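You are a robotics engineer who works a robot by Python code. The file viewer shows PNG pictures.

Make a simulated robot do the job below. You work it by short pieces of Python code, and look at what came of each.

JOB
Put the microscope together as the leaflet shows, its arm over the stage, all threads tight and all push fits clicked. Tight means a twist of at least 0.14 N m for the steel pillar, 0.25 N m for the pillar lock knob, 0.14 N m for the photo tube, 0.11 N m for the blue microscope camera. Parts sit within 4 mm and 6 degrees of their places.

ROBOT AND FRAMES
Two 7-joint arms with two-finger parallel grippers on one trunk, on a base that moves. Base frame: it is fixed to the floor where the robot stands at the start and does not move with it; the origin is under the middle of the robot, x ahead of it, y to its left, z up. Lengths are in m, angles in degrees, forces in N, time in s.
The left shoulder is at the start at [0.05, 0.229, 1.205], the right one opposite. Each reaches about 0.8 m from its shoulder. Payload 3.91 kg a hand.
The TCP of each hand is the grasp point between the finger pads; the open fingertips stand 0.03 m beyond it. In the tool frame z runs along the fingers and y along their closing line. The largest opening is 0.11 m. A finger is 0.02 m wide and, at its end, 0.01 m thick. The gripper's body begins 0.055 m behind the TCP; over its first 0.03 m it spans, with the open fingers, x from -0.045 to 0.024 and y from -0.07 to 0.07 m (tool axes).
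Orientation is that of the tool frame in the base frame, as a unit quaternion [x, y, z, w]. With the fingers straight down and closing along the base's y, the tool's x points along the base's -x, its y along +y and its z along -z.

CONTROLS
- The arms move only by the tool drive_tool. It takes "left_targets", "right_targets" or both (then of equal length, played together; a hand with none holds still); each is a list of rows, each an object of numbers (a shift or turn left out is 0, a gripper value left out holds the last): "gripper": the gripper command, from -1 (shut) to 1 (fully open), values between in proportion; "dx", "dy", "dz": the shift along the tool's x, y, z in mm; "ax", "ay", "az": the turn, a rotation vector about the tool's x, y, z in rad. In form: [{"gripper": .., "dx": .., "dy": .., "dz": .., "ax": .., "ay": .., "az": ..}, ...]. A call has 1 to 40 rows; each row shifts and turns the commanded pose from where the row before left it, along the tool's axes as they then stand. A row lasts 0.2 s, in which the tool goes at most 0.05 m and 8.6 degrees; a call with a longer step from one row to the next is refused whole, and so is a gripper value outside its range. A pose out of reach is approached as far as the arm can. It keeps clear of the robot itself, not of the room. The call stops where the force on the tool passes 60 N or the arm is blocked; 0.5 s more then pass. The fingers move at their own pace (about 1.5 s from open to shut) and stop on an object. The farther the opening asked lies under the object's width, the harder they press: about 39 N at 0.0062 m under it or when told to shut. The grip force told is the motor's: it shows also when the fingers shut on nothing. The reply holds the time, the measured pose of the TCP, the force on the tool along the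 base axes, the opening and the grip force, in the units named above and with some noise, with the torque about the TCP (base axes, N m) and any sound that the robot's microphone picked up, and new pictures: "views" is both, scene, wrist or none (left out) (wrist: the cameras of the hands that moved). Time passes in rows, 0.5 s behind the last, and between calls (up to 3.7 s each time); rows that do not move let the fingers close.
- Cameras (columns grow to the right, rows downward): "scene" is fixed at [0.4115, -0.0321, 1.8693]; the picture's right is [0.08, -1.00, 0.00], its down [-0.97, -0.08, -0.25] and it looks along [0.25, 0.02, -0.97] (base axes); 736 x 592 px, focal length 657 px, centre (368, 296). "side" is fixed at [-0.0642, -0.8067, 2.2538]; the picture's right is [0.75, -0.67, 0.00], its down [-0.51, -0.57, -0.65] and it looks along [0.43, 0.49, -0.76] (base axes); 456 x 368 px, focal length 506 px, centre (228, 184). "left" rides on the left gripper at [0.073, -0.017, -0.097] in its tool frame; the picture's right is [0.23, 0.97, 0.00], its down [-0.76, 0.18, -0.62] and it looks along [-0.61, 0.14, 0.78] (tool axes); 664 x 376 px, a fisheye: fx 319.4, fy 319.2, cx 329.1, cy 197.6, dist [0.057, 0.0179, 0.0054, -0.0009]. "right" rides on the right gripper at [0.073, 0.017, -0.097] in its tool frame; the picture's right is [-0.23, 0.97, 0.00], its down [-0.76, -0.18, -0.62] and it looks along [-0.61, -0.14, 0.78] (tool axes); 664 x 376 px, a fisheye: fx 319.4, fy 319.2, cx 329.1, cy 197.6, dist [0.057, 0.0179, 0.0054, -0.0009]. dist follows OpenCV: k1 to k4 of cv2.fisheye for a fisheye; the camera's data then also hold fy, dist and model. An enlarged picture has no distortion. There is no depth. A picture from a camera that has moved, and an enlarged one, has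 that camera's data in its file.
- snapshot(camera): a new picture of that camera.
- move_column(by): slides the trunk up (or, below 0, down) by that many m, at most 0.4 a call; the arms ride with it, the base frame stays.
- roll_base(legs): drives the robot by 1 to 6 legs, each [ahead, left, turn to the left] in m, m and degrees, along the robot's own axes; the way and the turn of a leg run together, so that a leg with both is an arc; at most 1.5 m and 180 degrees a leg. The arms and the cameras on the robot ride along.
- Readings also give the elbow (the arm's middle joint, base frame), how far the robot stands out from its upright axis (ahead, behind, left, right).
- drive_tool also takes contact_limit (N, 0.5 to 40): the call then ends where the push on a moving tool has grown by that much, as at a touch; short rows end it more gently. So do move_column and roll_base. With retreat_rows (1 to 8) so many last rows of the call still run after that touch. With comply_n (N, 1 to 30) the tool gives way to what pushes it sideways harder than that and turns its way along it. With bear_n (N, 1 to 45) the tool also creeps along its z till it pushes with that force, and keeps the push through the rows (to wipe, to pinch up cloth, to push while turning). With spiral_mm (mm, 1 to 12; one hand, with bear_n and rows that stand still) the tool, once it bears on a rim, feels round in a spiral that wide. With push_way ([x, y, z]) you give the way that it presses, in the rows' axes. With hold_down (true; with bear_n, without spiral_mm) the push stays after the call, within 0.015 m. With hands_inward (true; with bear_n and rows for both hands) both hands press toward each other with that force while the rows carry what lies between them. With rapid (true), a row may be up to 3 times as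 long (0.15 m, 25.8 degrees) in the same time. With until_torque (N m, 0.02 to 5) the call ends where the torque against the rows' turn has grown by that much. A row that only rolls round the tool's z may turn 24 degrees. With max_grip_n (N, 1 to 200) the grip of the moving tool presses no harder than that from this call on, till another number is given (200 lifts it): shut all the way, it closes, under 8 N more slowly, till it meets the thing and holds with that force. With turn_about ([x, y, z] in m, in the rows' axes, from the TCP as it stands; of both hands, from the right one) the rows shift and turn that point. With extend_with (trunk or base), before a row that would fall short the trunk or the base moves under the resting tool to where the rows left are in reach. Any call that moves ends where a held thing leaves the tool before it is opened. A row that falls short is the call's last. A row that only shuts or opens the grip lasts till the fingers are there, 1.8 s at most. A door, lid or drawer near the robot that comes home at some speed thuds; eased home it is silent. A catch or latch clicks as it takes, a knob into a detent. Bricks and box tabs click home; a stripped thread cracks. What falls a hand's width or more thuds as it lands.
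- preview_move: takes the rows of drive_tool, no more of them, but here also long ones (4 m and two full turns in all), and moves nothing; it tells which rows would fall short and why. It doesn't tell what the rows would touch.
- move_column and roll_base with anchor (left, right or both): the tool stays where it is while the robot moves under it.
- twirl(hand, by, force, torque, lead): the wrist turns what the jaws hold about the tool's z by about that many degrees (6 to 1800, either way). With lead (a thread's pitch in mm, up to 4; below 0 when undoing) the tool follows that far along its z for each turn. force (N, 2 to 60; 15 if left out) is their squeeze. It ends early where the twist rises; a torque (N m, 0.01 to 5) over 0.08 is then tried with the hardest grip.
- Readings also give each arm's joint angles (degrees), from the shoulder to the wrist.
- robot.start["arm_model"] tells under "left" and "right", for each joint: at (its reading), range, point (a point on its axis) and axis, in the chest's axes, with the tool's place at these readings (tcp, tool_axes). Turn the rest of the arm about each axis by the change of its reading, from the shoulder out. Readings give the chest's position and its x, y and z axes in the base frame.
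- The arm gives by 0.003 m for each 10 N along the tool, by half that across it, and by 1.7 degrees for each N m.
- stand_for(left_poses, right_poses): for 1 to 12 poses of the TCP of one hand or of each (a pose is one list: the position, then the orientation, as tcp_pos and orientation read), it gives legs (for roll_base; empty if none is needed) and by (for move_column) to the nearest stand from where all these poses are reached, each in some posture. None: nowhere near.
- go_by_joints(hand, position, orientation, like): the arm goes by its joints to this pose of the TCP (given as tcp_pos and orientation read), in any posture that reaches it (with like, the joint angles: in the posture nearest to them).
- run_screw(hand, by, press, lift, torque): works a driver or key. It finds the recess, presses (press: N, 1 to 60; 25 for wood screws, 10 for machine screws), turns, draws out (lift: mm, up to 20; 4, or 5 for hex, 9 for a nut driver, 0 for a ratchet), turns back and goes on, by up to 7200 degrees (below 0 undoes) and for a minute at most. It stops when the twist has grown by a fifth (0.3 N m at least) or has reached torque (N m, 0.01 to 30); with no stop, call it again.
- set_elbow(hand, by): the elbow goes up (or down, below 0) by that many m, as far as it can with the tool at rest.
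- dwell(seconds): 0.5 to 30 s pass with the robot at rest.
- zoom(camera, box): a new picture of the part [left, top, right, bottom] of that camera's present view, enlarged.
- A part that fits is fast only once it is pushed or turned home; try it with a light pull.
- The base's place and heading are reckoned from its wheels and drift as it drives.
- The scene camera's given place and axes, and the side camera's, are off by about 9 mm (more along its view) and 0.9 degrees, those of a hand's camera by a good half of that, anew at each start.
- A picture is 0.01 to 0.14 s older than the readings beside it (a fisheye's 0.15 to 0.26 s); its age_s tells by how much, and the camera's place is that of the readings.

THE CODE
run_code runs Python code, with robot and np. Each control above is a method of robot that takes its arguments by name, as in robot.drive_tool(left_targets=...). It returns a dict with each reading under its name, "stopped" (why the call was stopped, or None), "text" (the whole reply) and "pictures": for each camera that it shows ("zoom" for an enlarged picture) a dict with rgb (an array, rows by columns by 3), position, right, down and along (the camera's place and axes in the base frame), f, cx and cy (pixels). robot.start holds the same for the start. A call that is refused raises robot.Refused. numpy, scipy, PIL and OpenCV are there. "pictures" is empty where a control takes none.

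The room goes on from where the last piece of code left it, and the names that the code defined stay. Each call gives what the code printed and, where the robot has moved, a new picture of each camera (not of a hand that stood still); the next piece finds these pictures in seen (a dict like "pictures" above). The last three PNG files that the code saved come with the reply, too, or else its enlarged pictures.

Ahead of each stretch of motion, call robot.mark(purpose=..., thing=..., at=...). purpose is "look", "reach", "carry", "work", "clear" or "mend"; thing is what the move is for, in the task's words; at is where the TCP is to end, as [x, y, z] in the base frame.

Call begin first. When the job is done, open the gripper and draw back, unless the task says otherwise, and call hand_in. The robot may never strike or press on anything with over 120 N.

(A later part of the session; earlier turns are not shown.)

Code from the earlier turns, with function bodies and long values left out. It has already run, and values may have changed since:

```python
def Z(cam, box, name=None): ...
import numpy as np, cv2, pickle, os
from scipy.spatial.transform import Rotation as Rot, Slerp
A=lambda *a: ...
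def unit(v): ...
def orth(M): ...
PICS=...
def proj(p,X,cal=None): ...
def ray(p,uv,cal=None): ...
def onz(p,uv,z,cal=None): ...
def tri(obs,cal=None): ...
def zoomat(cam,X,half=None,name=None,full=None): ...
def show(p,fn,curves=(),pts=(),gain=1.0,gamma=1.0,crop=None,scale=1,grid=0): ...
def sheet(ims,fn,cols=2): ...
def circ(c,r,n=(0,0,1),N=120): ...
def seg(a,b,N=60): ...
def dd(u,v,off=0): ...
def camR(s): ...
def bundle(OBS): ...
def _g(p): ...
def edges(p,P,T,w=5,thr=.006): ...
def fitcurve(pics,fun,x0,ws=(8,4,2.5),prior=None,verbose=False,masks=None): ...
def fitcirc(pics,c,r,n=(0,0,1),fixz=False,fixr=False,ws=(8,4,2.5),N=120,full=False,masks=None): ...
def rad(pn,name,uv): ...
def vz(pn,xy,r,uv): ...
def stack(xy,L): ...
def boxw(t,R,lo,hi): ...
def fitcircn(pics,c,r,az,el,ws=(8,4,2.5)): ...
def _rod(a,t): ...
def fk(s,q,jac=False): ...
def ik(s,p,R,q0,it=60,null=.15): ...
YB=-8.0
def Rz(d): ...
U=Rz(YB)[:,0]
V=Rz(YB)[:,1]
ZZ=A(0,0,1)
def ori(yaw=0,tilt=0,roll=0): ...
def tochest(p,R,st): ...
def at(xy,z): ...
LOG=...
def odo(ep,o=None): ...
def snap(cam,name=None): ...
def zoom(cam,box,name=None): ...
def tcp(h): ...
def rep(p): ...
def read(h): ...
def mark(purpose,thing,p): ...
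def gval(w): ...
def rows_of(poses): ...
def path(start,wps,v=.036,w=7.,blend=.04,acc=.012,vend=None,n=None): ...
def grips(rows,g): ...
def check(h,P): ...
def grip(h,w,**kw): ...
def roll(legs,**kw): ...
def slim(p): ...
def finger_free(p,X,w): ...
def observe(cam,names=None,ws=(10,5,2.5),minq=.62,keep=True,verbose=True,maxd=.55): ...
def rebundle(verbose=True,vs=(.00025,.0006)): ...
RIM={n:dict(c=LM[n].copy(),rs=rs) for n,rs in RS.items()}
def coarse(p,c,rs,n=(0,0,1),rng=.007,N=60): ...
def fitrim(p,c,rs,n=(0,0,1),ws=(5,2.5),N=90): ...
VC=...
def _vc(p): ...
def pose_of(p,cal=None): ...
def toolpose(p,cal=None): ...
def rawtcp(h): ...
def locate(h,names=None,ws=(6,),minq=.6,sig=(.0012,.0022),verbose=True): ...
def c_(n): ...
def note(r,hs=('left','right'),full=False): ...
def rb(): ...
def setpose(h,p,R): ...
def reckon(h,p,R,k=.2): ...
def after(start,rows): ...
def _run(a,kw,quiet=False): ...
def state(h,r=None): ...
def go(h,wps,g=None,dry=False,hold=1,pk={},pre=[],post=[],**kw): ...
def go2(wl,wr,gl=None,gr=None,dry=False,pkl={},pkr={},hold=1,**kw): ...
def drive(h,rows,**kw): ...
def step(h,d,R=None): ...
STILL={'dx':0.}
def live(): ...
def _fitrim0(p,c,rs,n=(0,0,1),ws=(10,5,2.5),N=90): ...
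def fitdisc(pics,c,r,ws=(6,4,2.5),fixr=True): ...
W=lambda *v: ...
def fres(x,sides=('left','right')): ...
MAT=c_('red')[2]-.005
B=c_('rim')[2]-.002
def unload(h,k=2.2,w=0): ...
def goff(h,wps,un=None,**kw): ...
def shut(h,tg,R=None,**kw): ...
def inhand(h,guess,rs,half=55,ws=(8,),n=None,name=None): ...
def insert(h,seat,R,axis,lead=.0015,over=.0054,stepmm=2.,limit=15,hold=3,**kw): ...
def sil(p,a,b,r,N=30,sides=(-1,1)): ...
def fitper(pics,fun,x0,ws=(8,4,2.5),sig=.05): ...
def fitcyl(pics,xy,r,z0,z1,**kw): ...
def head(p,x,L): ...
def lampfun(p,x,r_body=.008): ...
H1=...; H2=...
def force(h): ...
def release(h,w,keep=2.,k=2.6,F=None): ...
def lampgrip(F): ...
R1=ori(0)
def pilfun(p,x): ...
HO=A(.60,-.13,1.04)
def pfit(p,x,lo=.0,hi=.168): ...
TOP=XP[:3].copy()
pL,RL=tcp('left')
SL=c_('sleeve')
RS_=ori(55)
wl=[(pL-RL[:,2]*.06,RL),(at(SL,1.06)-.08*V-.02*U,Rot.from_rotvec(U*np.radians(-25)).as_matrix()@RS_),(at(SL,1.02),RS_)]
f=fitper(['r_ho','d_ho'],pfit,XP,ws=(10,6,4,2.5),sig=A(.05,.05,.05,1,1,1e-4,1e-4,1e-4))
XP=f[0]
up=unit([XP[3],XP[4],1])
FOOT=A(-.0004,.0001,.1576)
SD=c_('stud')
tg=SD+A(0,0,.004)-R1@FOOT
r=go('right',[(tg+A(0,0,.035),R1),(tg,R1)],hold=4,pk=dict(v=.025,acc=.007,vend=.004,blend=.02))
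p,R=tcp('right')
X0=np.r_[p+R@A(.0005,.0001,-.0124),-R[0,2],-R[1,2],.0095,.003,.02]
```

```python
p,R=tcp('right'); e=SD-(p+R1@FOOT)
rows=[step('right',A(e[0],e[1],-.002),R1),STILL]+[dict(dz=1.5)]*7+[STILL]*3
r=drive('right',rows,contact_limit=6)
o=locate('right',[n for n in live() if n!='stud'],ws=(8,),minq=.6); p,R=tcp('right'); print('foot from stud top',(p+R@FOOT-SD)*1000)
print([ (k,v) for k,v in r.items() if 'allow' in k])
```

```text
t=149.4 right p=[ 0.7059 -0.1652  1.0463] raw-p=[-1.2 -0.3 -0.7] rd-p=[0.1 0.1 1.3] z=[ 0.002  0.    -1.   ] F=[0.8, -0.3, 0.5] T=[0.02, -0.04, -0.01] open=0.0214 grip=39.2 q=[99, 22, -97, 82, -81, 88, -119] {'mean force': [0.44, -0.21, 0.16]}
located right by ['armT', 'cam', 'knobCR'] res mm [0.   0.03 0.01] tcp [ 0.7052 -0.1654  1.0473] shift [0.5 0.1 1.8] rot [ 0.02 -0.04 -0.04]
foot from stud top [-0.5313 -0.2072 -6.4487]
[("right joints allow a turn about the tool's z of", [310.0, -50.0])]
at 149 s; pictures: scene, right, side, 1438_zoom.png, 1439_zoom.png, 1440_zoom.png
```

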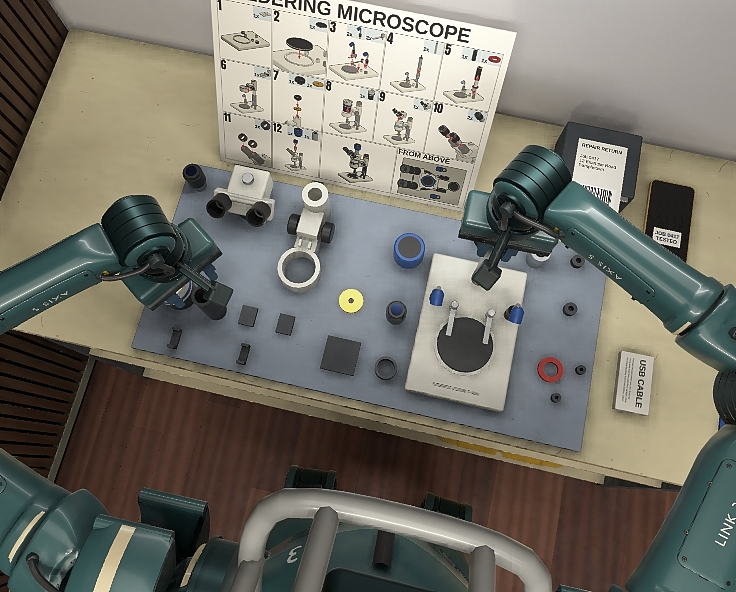

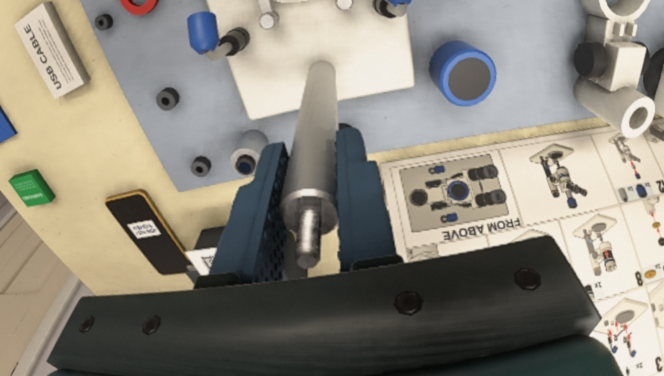

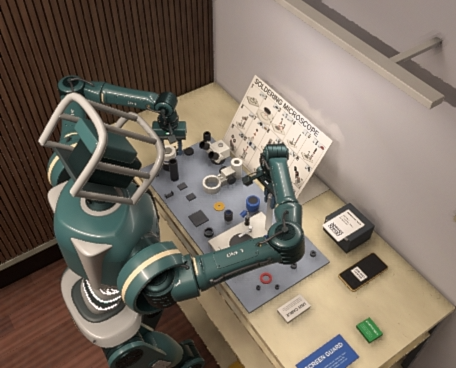

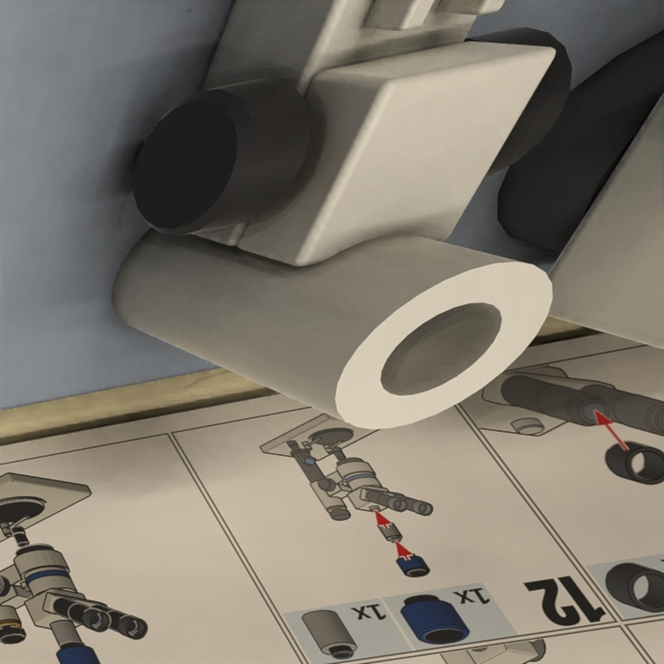

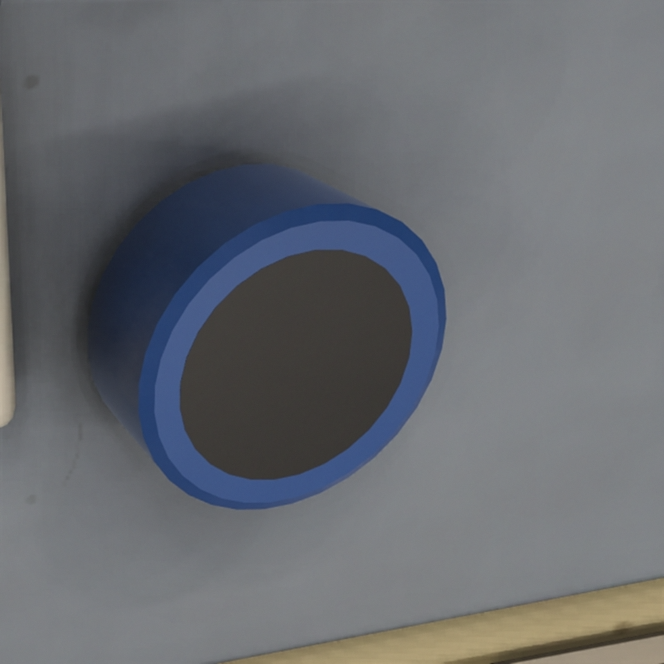

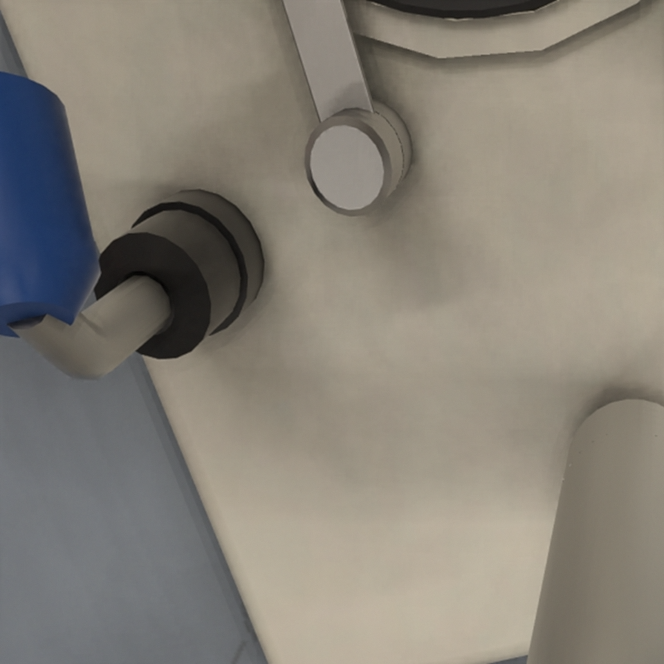

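```python
r=drive('right',[dict(dz=1.5)]*8+[STILL]*2,contact_limit=6)
o=locate('right',[n for n in live() if n!='stud'],ws=(8,),minq=.6); p,R=tcp('right'); print('foot from stud top',(p+R@FOOT-SD)*1000)
show(snap('right'),'z1.png')
```

```text
STOP: stopped in row 4 (right hand): the force on the tool changed by as much as was asked; the commanded pose now lies on the row's line, as far along as the tool got {}
t=150.6 right p=[ 0.7068 -0.1646  1.0441] raw-p=[0. 0. 0.] rd-p=[-0.8 -0.7  1. ] z=[-0.    -0.001 -1.   ] F=[2.2, 0.3, 0.1] T=[-0.04, 0.04, 0.0] open=0.0214 grip=38.8 q=[99, 22, -97, 82, -82, 87, -120] 
located right by ['armT', 'cam', 'knobCR'] res mm [0.04 0.12 0.03] tcp [ 0.7067 -0.1654  1.0444] shift [-0.1 -0.8  0.3] rot [ 0.05 -0.04 -0.04]
foot from stud top [ 0.6376 -0.2009 -9.408 ]
at 151 s; pictures: scene, side, z1.png
```

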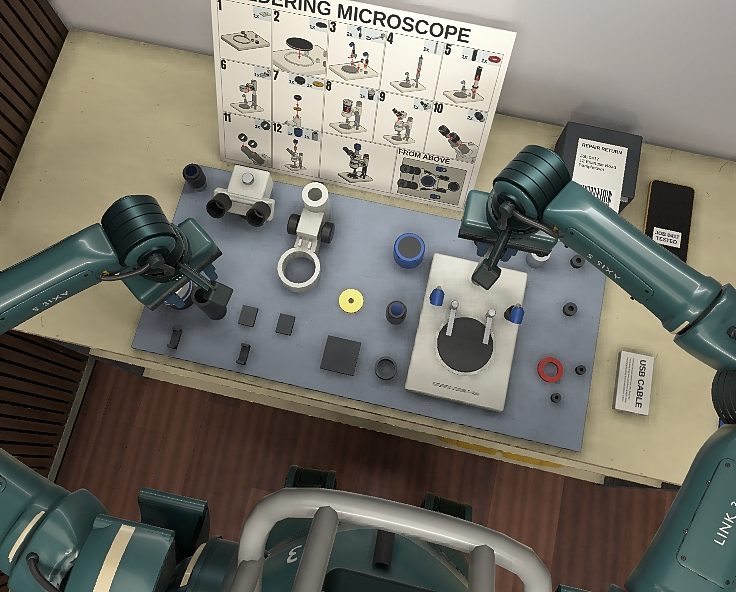

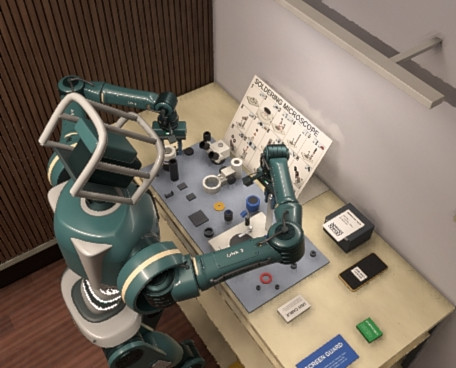

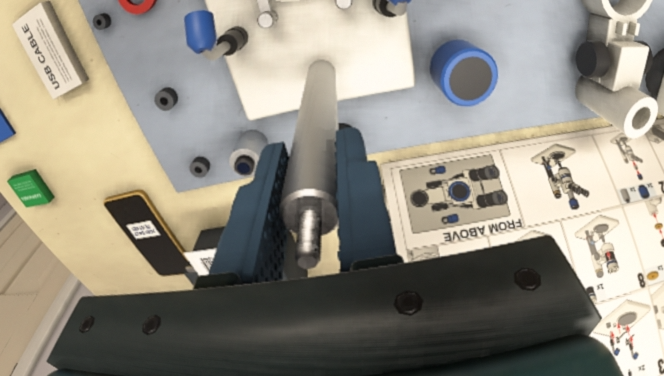

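```python
mark('work','steel pillar',at(SD,B+.1576))
def twirl(h,**kw):
    r=robot.twirl(hand=h,**kw); note(r,()); VC[(h,len(LOG))]=np.zeros(6); state(h,r); return r
r=twirl('right',by=1800,force=20,torque=.21,lead=1.5)
print(r['text'])
show(snap('right'),'z1.png')
```

```text
STOP: None {'fingers rolled': 1370.0, 'strokes': 8}
t=218.0 right p=[ 0.7067 -0.1661  1.038 ] raw-p=[0. 0. 0.] rd-p=[-0.1  0.7  0.5] z=[ 0.002 -0.002 -1.   ] F=[0.7, -0.2, 0.0] T=[0.01, -0.01, 0.01] open=0.0347 grip=0.0 q=[87, 22, -81, 82, -94, 97, 172] {'mean force': [-0.12, 0.0, -0.01]}
time_s: 218.0
left_tcp_pos: [0.6299, 0.2347, 1.0203]
left_orientation: [-0.397, 0.918, -0.002, -0.002]
left_contact_force: [0.8, -0.4, 0.4]
left_mean force: [-0.22, 0.24, -0.03]
left_wrist_torque: [-0.03, -0.03, 0.02]
left_opening: 0.0462
left_grasp_force: 0.0
left_joint angles: [101.0, 71.8, -101.4, 118.9, -87.3, 87.4, -79.2]
left_elbow: [0.4361, 0.4665, 1.224]
right_tcp_pos: [0.708, -0.1678, 1.0385]
right_orientation: [-0.506, 0.862, 0.0, 0.0]
right_contact_force: [0.7, -0.2, 0.0]
right_mean force: [-0.12, 0.0, -0.01]
right_wrist_torque: [0.01, -0.01, 0.01]
right_opening: 0.0347
right_grasp_force: 0.0
right_joint angles: [87.1, 21.6, -81.3, 82.0, -93.8, 97.1, 171.7]
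right_elbow: [0.5116, -0.3929, 1.1912]
trunk travel left (down, up): [-0.423, 0.08]
robot x, y, heading: [0.214, -0.0211, -7.4]
stands out: [0.573, 0.295, 0.582, 0.39]
chest position: [0.2095, -0.0265, 1.2048]
chest axes: [[0.9919, -0.1269, 0.0], [0.1269, 0.9919, 0.0], [0.0, 0.0, 1.0]]
stops so far: 1
fingers rolled: 1370.0
strokes: 8
at 218 s; pictures: scene, right, side, z1.png
```

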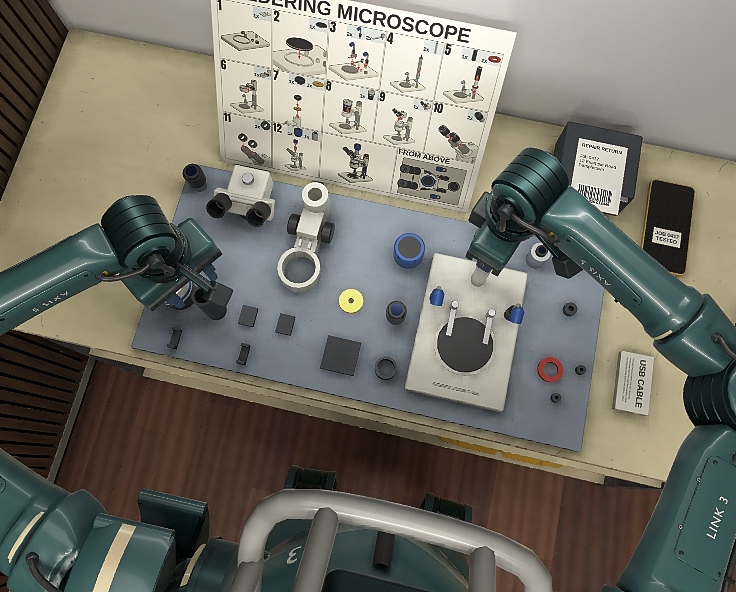

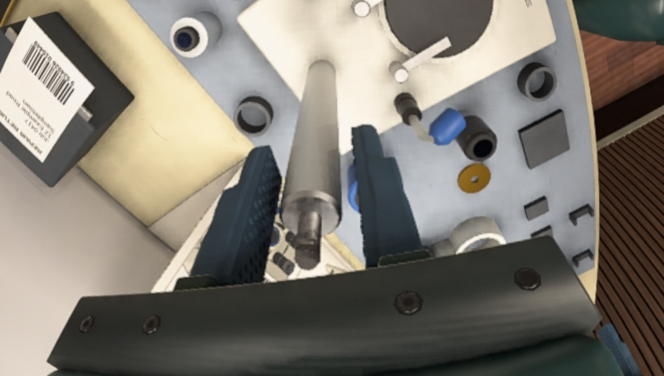

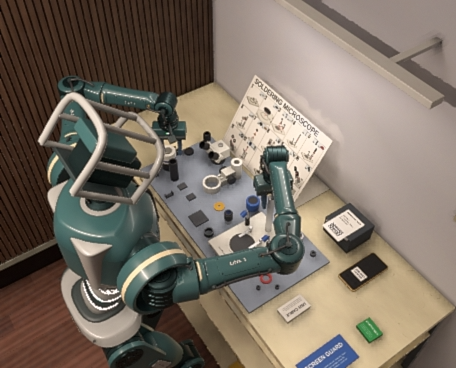

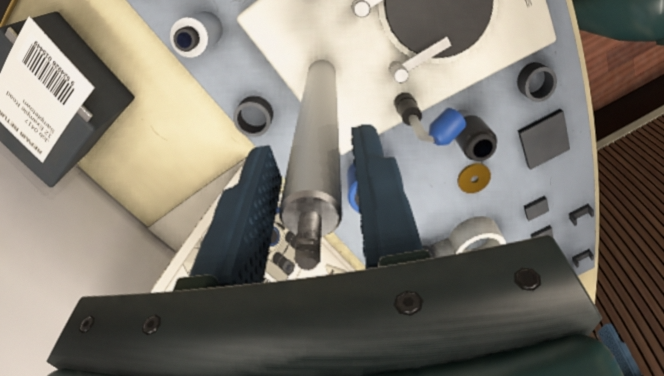

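```python
o=locate('right',[n for n in live() if n!='stud'],ws=(8,),minq=.6); p,R=tcp('right')
def pillar(name='r_p'):
    X0=np.r_[SD[0],SD[1],B+.17,0,0,.0095,.003,.02]
    zoomat('right',at(SD,B+.165),70,name); zoomat('right',at(SD,B+.01),45,name+'b')
    f=fitper([name,name+'b'],lambda p,x:pfit(p,np.r_[x,.0095,.003,.02]),X0[:5],ws=(14,8,4,2.5),sig=A(.05,.05,.05,1,1)); return f
f=pillar(); print(f,'top above base',f[0][2]-B,'foot',f[0][:2]-.17*f[0][3:5]-SD[:2])
sheet([show(n,None,[pfit(PICS[n],np.r_[f[0],.0095,.003,.02])[0],circ(at(SD,B),.011)],gamma=.7) for n in('r_p','r_pb')],'z1.png')
```

```text
located right by ['washer', 'epA', 'cupA', 'cupB', 'ptube', 'ptubeS', 'knobCL', 'knobCR'] res mm [0.11 0.2  0.01 0.04 0.06 0.03 0.14 0.06] tcp [ 0.7067 -0.1652  1.0384] shift [0.1 0.9 0.4] rot [ 0.08  0.   -0.02]
(array([ 0.7068, -0.1652,  1.0507, -0.    ,  0.0004]), 0.17, 240) top above base 0.1697172211245609 foot [ 0.0002 -0.0002]
at 218 s; pictures: z1.png
```

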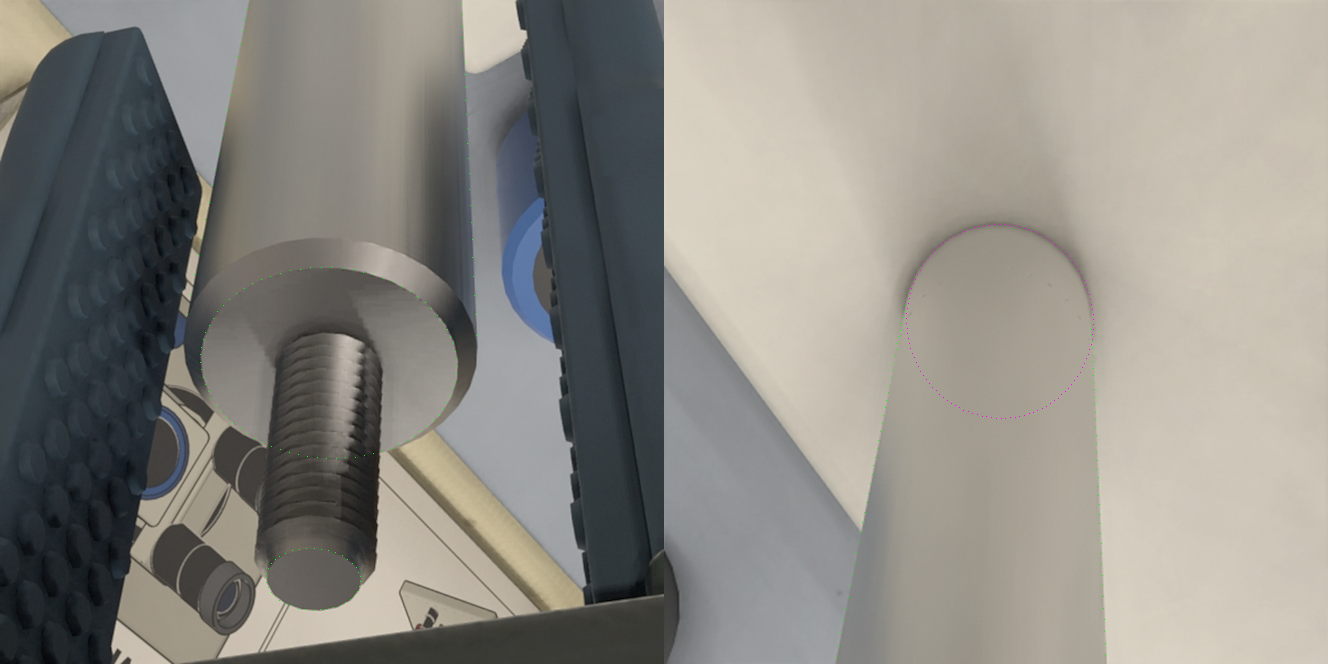

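```python
r=twirl('right',by=500,force=20,torque=.21,lead=1.5)
print(r['text'].split('\n')[-5:],r['right_orientation'])
```

```text
STOP: the twist at the wrist rose to the torque asked for {'fingers rolled': 60.0, 'strokes': 2}
t=237.4 right p=[ 0.7081 -0.1653  1.0383] raw-p=[0. 0. 0.] rd-p=[-0.7 -0.1  0.6] z=[ 0.001  0.003 -1.   ] F=[-0.2, 0.4, -0.5] T=[0.0, 0.02, 0.01] open=0.0345 grip=0.0 q=[88, 22, -83, 82, -92, 96, -6] {'mean force': [0.01, 0.28, 0.01]}
['chest axes: [[0.9919, -0.1269, 0.0], [0.1269, 0.9919, 0.0], [0.0, 0.0, 1.0]]', 'stops so far: 1', 'fingers rolled: 60.0', 'strokes: 2', 'stopped: the twist at the wrist rose to the torque asked for'] [0.873, 0.489, 0.001, -0.001]
at 237 s; pictures: scene, right, side
```

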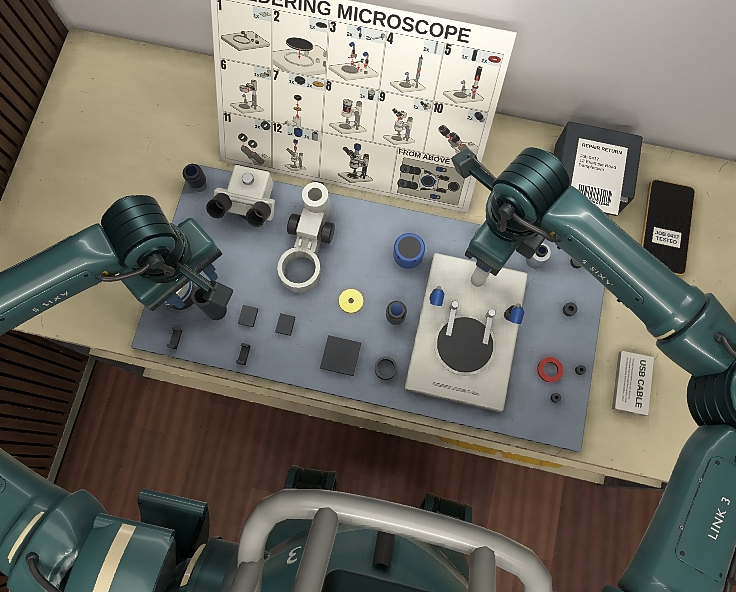

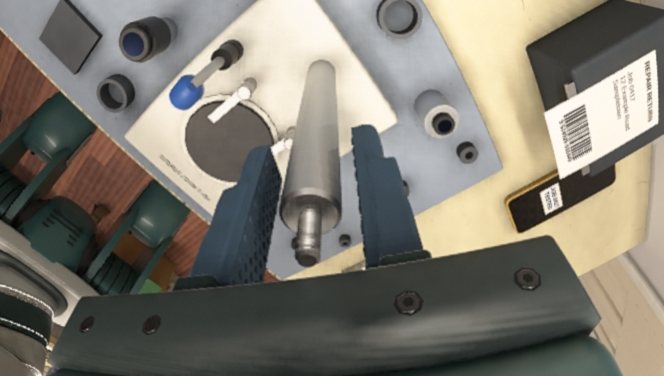

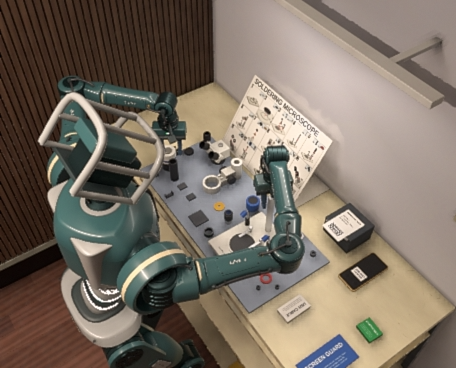

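```python
RIM['stud']['gone']=True; PIL=at(SD,B); RIM['ptop']=dict(c=at(SD,B+.17),rs=[.0095]); RIM['pstud']=dict(c=at(SD,B+.19),rs=[.003])
CORN=A(.0092,0,.0297); RED=c_('red'); p,R=tcp('right')
def ringpose(c,zb,yaw,tilt=43):
    R=ori(yaw,tilt); return at(c,zb+.0008)-R@CORN,R
for yaw in(15,30,45,60):
    tg,Rg=ringpose(RED,MAT,yaw)
    P=path((p,R),[(p+A(0,0,.075),ori(-70)),(tg+A(0,0,.12),ori(yaw*.8,35)),(tg,Rg)]); print(yaw,len(P),check('right',P))
    for y2 in(0,20):
        t2,R2=ringpose(PIL,B+.2,y2); t3,_=ringpose(PIL,B+.025,y2)
        P2=P+path((tg,Rg),[(tg+A(0,0,.12),Rg),(t2,R2),(t3,R2)]); print('    ',y2,check('right',P2))
```

```text
15 27 model: margin 0 err 0.1 elbow z>=0.99 q=[  -5.   48.  -24.  134. -164.   64. -144.]
     0 model: margin 0 err 0.7 elbow z>=0.99 q=[  89.   26. -114.  111. -146.   72.  -75.]
     20 model: margin 0 err 0.1 elbow z>=0.99 q=[  77.   38. -101.  114. -149.   60. -104.]
30 28 model: margin 4 err 0.0 elbow z>=1.09 q=[  18.   70.  -52.  131. -153.   43. -139.]
     0 model: margin 3 err 0.0 elbow z>=1.09 q=[  89.   26. -114.  111. -146.   72.  -75.]
     20 model: margin 3 err 0.0 elbow z>=1.09 q=[  77.   38. -101.  114. -149.   60. -104.]
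45 30 model: margin 7 err 0.0 elbow z>=1.16 q=[  67.   76. -104.  126. -139.   24. -151.]
     0 model: margin 7 err 0.0 elbow z>=1.16 q=[  89.   26. -114.  111. -146.   72.  -75.]
     20 model: margin 7 err 0.0 elbow z>=1.15 q=[  77.   38. -101.  114. -149.   60. -104.]
60 31 model: margin 0 err 7.9 elbow z>=1.20 q=[ 105.   66. -147.  120. -118.    7. -172.]
     0 model: margin 0 err 24.1 elbow z>=1.19 q=[  89.   26. -114.  111. -146.   72.  -75.]
     20 model: margin 0 err 24.1 elbow z>=1.15 q=[  77.   38. -101.  114. -149.   60. -104.]
at 237 s; pictures: none, as the robot has not moved
```

```python
lib11=r'''
def _boxpts(lo,hi,d=.006):
    g=[np.linspace(a,b,max(2,int(np.ceil((b-a)/d))+1)) for a,b in zip(lo,hi)]; G=np.stack(np.meshgrid(*g,indexing='ij'),-1).reshape(-1,3)
    return G[(np.isclose(G,lo)|np.isclose(G,hi)).any(1)]
def handpts(h,w):
    sg=-1 if h=='left' else 1; P={}
    P['finger']=np.concatenate([_boxpts((-.01,a,z0),(.01,b,z1),.005) for t,z0,z1 in((.0105,.005,.03),(.016,-.055,.005)) for a,b in((w/2,w/2+t),(-w/2-t,-w/2))])
    P['body']=np.r_[_boxpts((-.024,-.07,-.10),(.024,.07,-.055)),_boxpts((-.047,-.035,-.12),(.0,.035,-.055))]
    P['camera']=np.r_[_boxpts((.06,sg*.02-.018,-.125),(.098,sg*.02+.018,-.087)),_boxpts((.03,sg*.012-.012,-.135),(.08,sg*.012+.012,-.11))]
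    t=np.linspace(0,2*np.pi,24,endpoint=False); P['wrist']=np.array([[r*np.cos(a),r*np.sin(a),z] for r,z in((.04,-.105),(.04,-.125),(.042,-.145),(.052,-.17),(.055,-.19),(.05,-.215),(.03,-.23)) for a in t])
    return P
def dist_to(o,X):
    if o[0]=='cyl':
        _,a,b,r=o; a,b=A(a),A(b); L=np.linalg.norm(b-a); ax=(b-a)/L; s=(X-a)@ax; q=np.linalg.norm(X-a-np.outer(s,ax),axis=1)
        d=np.c_[q-r,np.abs(s-L/2)-L/2]
    else:
        _,c,R,hs=o; d=np.abs((X-A(c))@R)-A(hs)
    return np.linalg.norm(np.maximum(d,0),axis=1)+np.minimum(d.max(1),0)
def vcyl(c,z0,z1,r): return ('cyl',at(c,z0),at(c,z1),r)
def clear(h,P,w,skip=(),held=None,top=5):
    H=handpts(h,w); out={}
    if held is not None: H['held']=held
    PP=[]
    for a,b in zip(P[:-1],P[1:]): PP+=[a,((a[0]+b[0])/2,orth(a[1]+b[1]))]
    PP.append(P[-1])
    for k,(p,R) in enumerate(PP):
        for hn,Q in H.items():
            X=p+Q@R.T
            for n,o in ENV.items():
                if n in skip: continue
                d=dist_to(o,X).min()
                if d<out.get(n,(9,))[0]: out[n]=(d,hn,k/2)
    return 'clear: '+', '.join(f"{n} {v[0]*1000:.0f} ({v[1]}@{v[2]:g})" for n,v in sorted(out.items(),key=lambda x:x[1][0])[:top])
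'''
open('lib11.py','w').write(lib11); exec(lib11)
RB=Rz(YB); STG=at(c_('rim'),B); sh=A(-.0015,-.0003,.0032)
KN=A(.7494,.2986,.8755)+A(-.0018,-.0008,.0032)
lf0=A(.885,.2696,.8575); lf1=A(.8288,-.1458,.8575); lt=A(.988,-.1701,1.1066); e1=unit(lf0-lf1); e2=unit((lt-lf1)-((lt-lf1)@e1)*e1); Lh=(lt-lf1)@e2
ENV={'mat':('box',A(.67,0,MAT-.05),RB,(.17,.7,.05)),'base':('box',at(STG+.02*U,MAT+.01),RB,(.11,.075,.01)),
 'leaflet':('box',(lf0+lf1)/2+e2*Lh/2,np.c_[e1,e2,np.cross(e1,e2)],(.215,Lh/2,.004)),
 'parcel':('box',A(.90,-.36,MAT+.04),Rz(-5),(.07,.07,.042)),'usb':('box',A(.57,-.43,MAT+.009),RB,(.052,.032,.013)),
 'pillar':vcyl(PIL,B,B+.17,.011),'pstud':vcyl(PIL,B,B+.19,.004),
 'sleeve':vcyl(c_('sleeve'),MAT,c_('sleeve')[2],.016),'body':vcyl(c_('body'),MAT,c_('body')[2],.029),'bodykey':vcyl(c_('body')+.034*U,MAT+.04,c_('body')[2]+.006,.012),
 'epA':vcyl(c_('epA'),MAT,c_('epA')[2],.015),'epB':vcyl(c_('epB'),MAT,c_('epB')[2],.015),'cam':vcyl(c_('cam'),MAT,c_('cam')[2],.024),'ptube':vcyl(c_('ptube'),MAT,c_('ptube')[2],.015),
 'cupA':vcyl(c_('cupA'),MAT,MAT+.015,.017),'cupB':vcyl(c_('cupB'),MAT,MAT+.015,.017),'knob':vcyl(KN,MAT,MAT+.018,.02),
 'armT':vcyl(c_('armT'),MAT,c_('armT')[2],.02),'armR':vcyl(c_('armR'),MAT,c_('armR')[2],.033),'armB':('box',at(c_('armT')-.04*U,MAT+.025),Rz(-9.8),(.022,.036,.025)),
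 'head':('box',at(c_('hstud'),MAT+.037),RB,(.03,.03,.037)),'headT':('box',at(c_('hstud')-.048*U,MAT+.06),RB,(.026,.05,.031))}
for n in('sockLL','sockLR'):
    c=at(c_(n),B); ENV[n+'stem']=vcyl(c,B,B+.07,.009); ENV[n+'head']=('cyl',c-.024*U+ZZ*.061,c-.002*U+ZZ*.074,.009)
for n in('sockCL','sockCR'): ENV[n]=vcyl(c_(n),B,B+.021,.006)
for n in('clip1','clip2'): ENV[n+'holder']=vcyl(c_(n),MAT,MAT+.009,.0065)
for n,L in(('l1',H1),('l2',H2)): ENV[n+'holder']=vcyl(L,MAT,MAT+.011,.01)
p,R=tcp('right'); tg,Rg=ringpose(RED,MAT,40)
wr=[(p-R[:,0]*.045+A(0,0,.02),R),(A(.615,-.27,1.05),ori(-30,12)),(tg+A(0,0,.06),Rg),(tg+A(0,0,.012),Rg)]
pkr=dict(v=.032,acc=.008,vend=.005,blend=[.02,.06,.03])
P=go('right',wr,dry=True,pk=pkr); print(clear('right',P,.0345)); print(clear('right',P[8:]+[(tg,Rg)],.05))
t2,R2=ringpose(PIL,B+.2,10); t3,_=ringpose(PIL,B+.026,10); print(clear('right',path((t2,R2),[(t3,R2)]),.044))
```

```text
33 rows; every row is in reach model: margin 8 err 0.0 elbow z>=1.15 q=[  55.   77.  -89.  129. -143.   31. -145.]
clear: pillar 5 (finger@0), pstud 12 (finger@0), mat 12 (finger@32), clip2holder 16 (finger@32), clip1holder 27 (finger@32)
clear: mat 0 (finger@25), clip2holder 6 (finger@25), clip1holder 20 (finger@25), base 24 (finger@24.5), usb 35 (body@25)
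clear: sockLRhead 2 (body@8), pillar 6 (body@5.5), sockLRstem 6 (finger@8), sockLLhead 12 (body@8), pstud 13 (body@5)
at 237 s; pictures: scene, side
```

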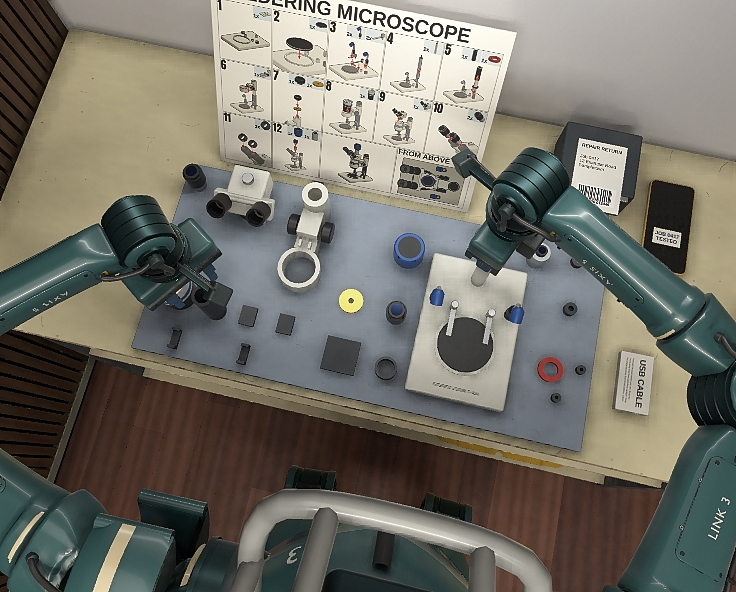

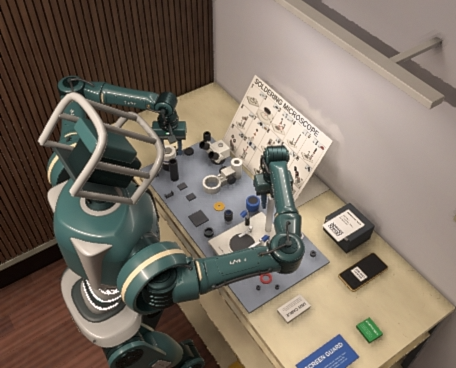

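```python
mark('reach','red ring',tg)
r=go('right',wr,g=[(.25,.049)],hold=4,pk=pkr)
o=locate('right',ws=(8,),minq=.55); print((tcp('right')[0]-tg)*1000,r['right_elbow'])
show(zoomat('right',RED,100),'z1.png',[circ(RED,.019)],gamma=.7)
```

```text
t=244.7 right p=[ 0.5675 -0.2913  0.9021] raw-p=[-1.6  0.3  1.1] rd-p=[-1.2  1.1  0.5] z=[ 0.58   0.36  -0.731] F=[0.6, 0.1, -1.0] T=[0.02, -0.01, -0.01] open=0.0484 grip=0.1 q=[68, 77, -103, 130, -146, 30, -140] {'mean force': [-0.05, 0.04, -0.11]}
located right by ['red'] res mm [0.01] tcp [ 0.5659 -0.2916  0.9028] shift [-0.  -0.6 -0.5] rot [-0.01  0.01 -0.01]
[-2.04   -0.1492 12.9157] [0.2741, -0.5643, 1.1647]
at 245 s; pictures: scene, right, side, z1.png
```

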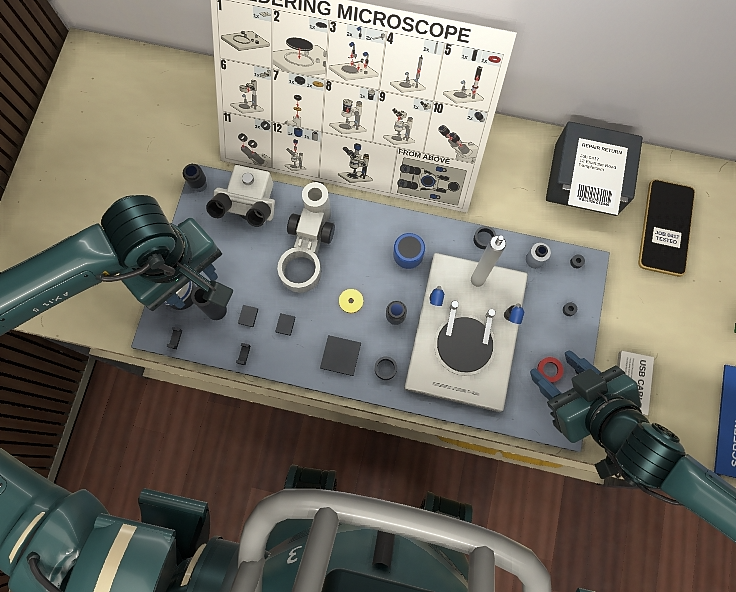

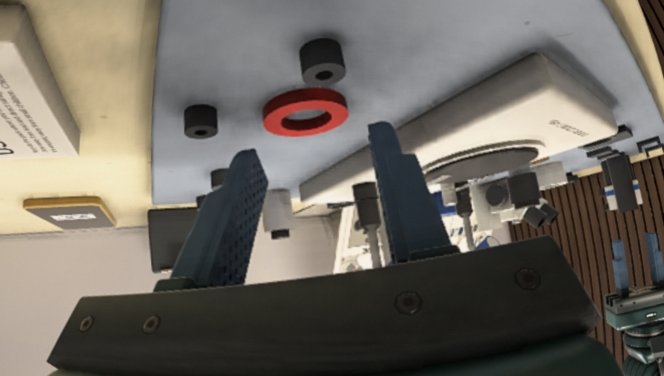

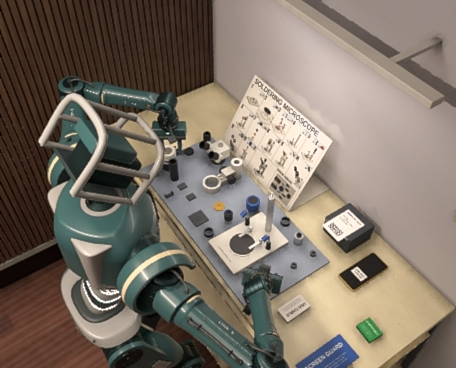

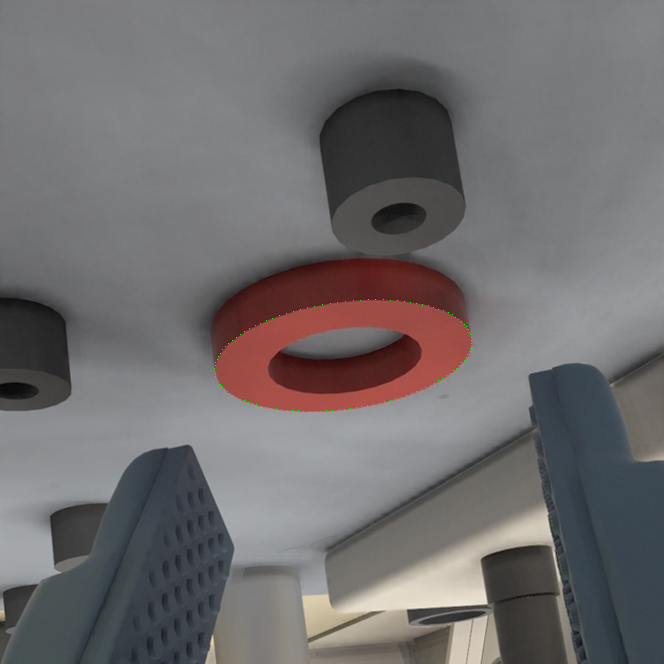

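```python
for n in('clip1','clip2'):
    zoomat('scene',c_(n),61,'s_tmp'); cc,q,m=fitrim(PICS['s_tmp'],at(c_(n),MAT+.009),[.0027,.0065],ws=(4,2.5)); print(n,cc,q); RIM[n+'h']=dict(c=at(cc,MAT+.009),rs=[.0027,.0065])
src=open('lib5.py').read(); src=src[src.index('def observe'):src.index('def rebundle')].replace("<.35: continue","<.22: continue"); exec(src)
o=locate('right',ws=(6,),minq=.55); print((tcp('right')[0]-tg)*1000)
r=go('right',[(tg,Rg)],hold=3,pk=dict(v=.005,acc=.003))
o=locate('right',ws=(6,),minq=.5); p,R=tcp('right'); print((p-tg)*1000,'corner above mat',(p+R@CORN)[2]-MAT)
show(zoomat('right',RED,90),'z1.png',[circ(RED,.019),circ(RED-A(0,0,.005),.019)],gamma=.7)
```

```text
clip1 [ 0.5361 -0.2929  0.8701] 0.26666666666666666
clip2 [ 0.5823 -0.3293  0.8701] 0.3333333333333333
located right by ['red', 'clip1h', 'clip2h'] res mm [0.35 0.18 0.13] tcp [ 0.5656 -0.2913  0.9028] shift [-0.3 -0.3 -0.4] rot [-0.09 -0.07 -0.02]
[-2.3414  0.1629 12.9742]
t=246.4 right p=[ 0.5679 -0.2914  0.8899] raw-p=[-0.2  0.2  0. ] rd-p=[0.3 1.3 1.3] z=[ 0.581  0.359 -0.73 ] F=[0.7, -0.1, -0.7] T=[-0.02, 0.01, 0.02] open=0.0484 grip=0.0 q=[66, 76, -103, 128, -149, 28, -138] {'mean force': [-0.03, 0.12, 0.35]}
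located right by ['red', 'clip1h', 'clip2h'] res mm [0.32 0.13 0.22] tcp [ 0.5676 -0.2913  0.8903] shift [-0.2 -0.1  0.5] rot [-0.1  -0.07 -0.03]
[-0.391   0.1415  0.4961] corner above mat 0.0013285273286161026
at 246 s; pictures: scene, right, side, z1.png
```

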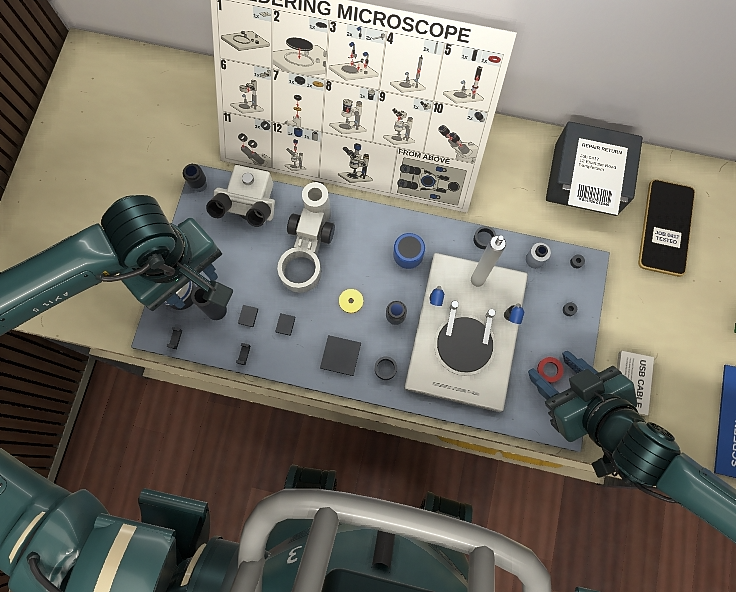

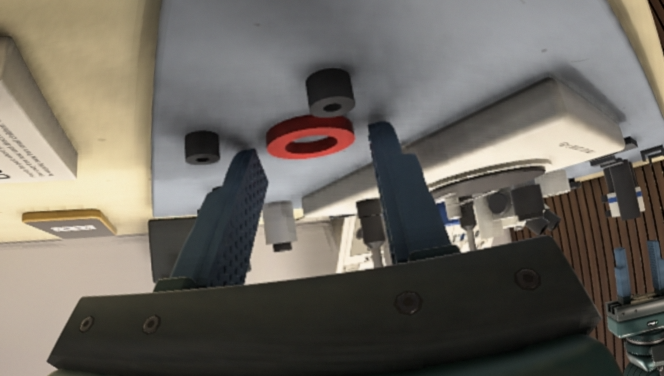

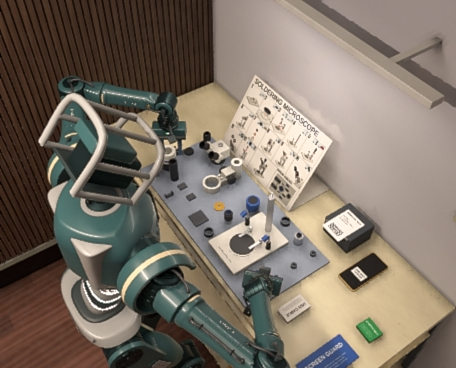

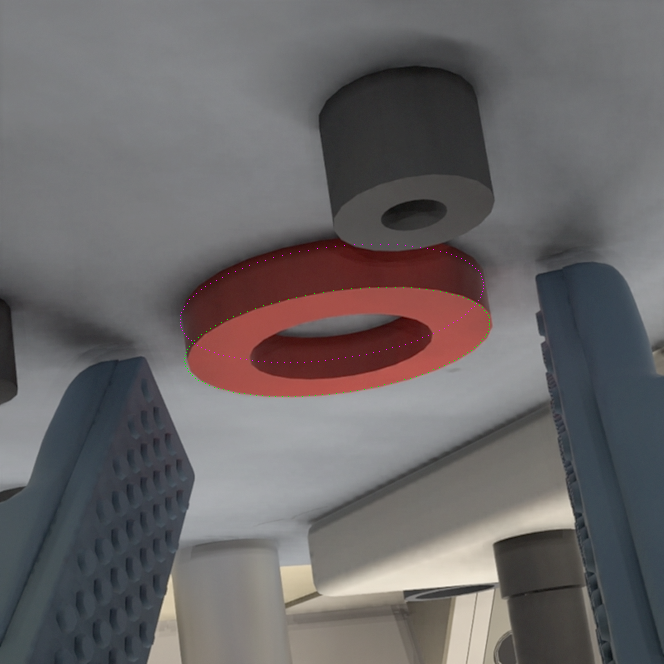

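```python
MAT=RED[2]-.0059
r=drive('right',[step('right',A(.0004,0,-.0013)),STILL,dict(gripper=-1.),STILL,STILL],max_grip_n=20)
o=locate('right',['clip1h','clip2h'],ws=(6,),minq=.5); p,R=tcp('right'); RIM['red']['gone']=True
def ringfit(pics,c,n,rs=(.0114,.019),ws=(10,6,3,2.5),sig=(.01,.3)):
    n=unit(n); a=unit(np.cross(n,[0,1,0])); b=np.cross(n,a)
    def fun(x):
        nn=unit(n+x[3]*a+x[4]*b); Ps=[circ(x[:3],r_,nn,120) for r_ in rs]; return np.concatenate(Ps),np.concatenate([np.roll(P,-1,0) for P in Ps])
    x0=np.r_[c,0,0]; x,m,k,E=fitcurve(pics,fun,x0,ws,lambda x:(x-x0)/np.r_[[sig[0]]*3,[sig[1]]*2]); return x[:3],unit(n+x[3]*a+x[4]*b),round(m,2),k
zoomat('right',RED,80,'r_red'); zoomat('scene',RED,61,'s_red')
c,n,m,k=ringfit(['r_red','s_red'],RED,ZZ); print(c,n,m,k); RC=R.T@(c-p); RN=R.T@n; print(RC,RN)
sheet([show(q,None,[circ(c,.019,n),circ(c,.0114,n)],gamma=.7) for q in('r_red','s_red')],'z1.png')
```

```text
t=248.2 right p=[ 0.5683 -0.2914  0.8889] raw-p=[ 1.4 -0.3 -0.7] rd-p=[0.2 1.2 1. ] z=[ 0.576  0.36  -0.734] F=[-0.8, 0.3, 0.1] T=[0.0, 0.0, -0.02] open=0.037 grip=17.9 q=[66, 75, -103, 128, -148, 28, -138] {'mean force': [-0.38, -0.22, 0.57]}
located right by ['clip1h', 'clip2h'] res mm [0.11 0.14] tcp [ 0.5686 -0.291   0.8894] shift [-1.1  0.7  1.2] rot [-0.07 -0.09  0.05]
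[ 0.5803 -0.2839  0.8663] [-0.0011 -0.0004  1.    ] 0.3 456
[ 0.0057 -0.0002  0.0262] [-0.6784  0.001  -0.7347]
at 248 s; pictures: scene, right, side, z1.png
```

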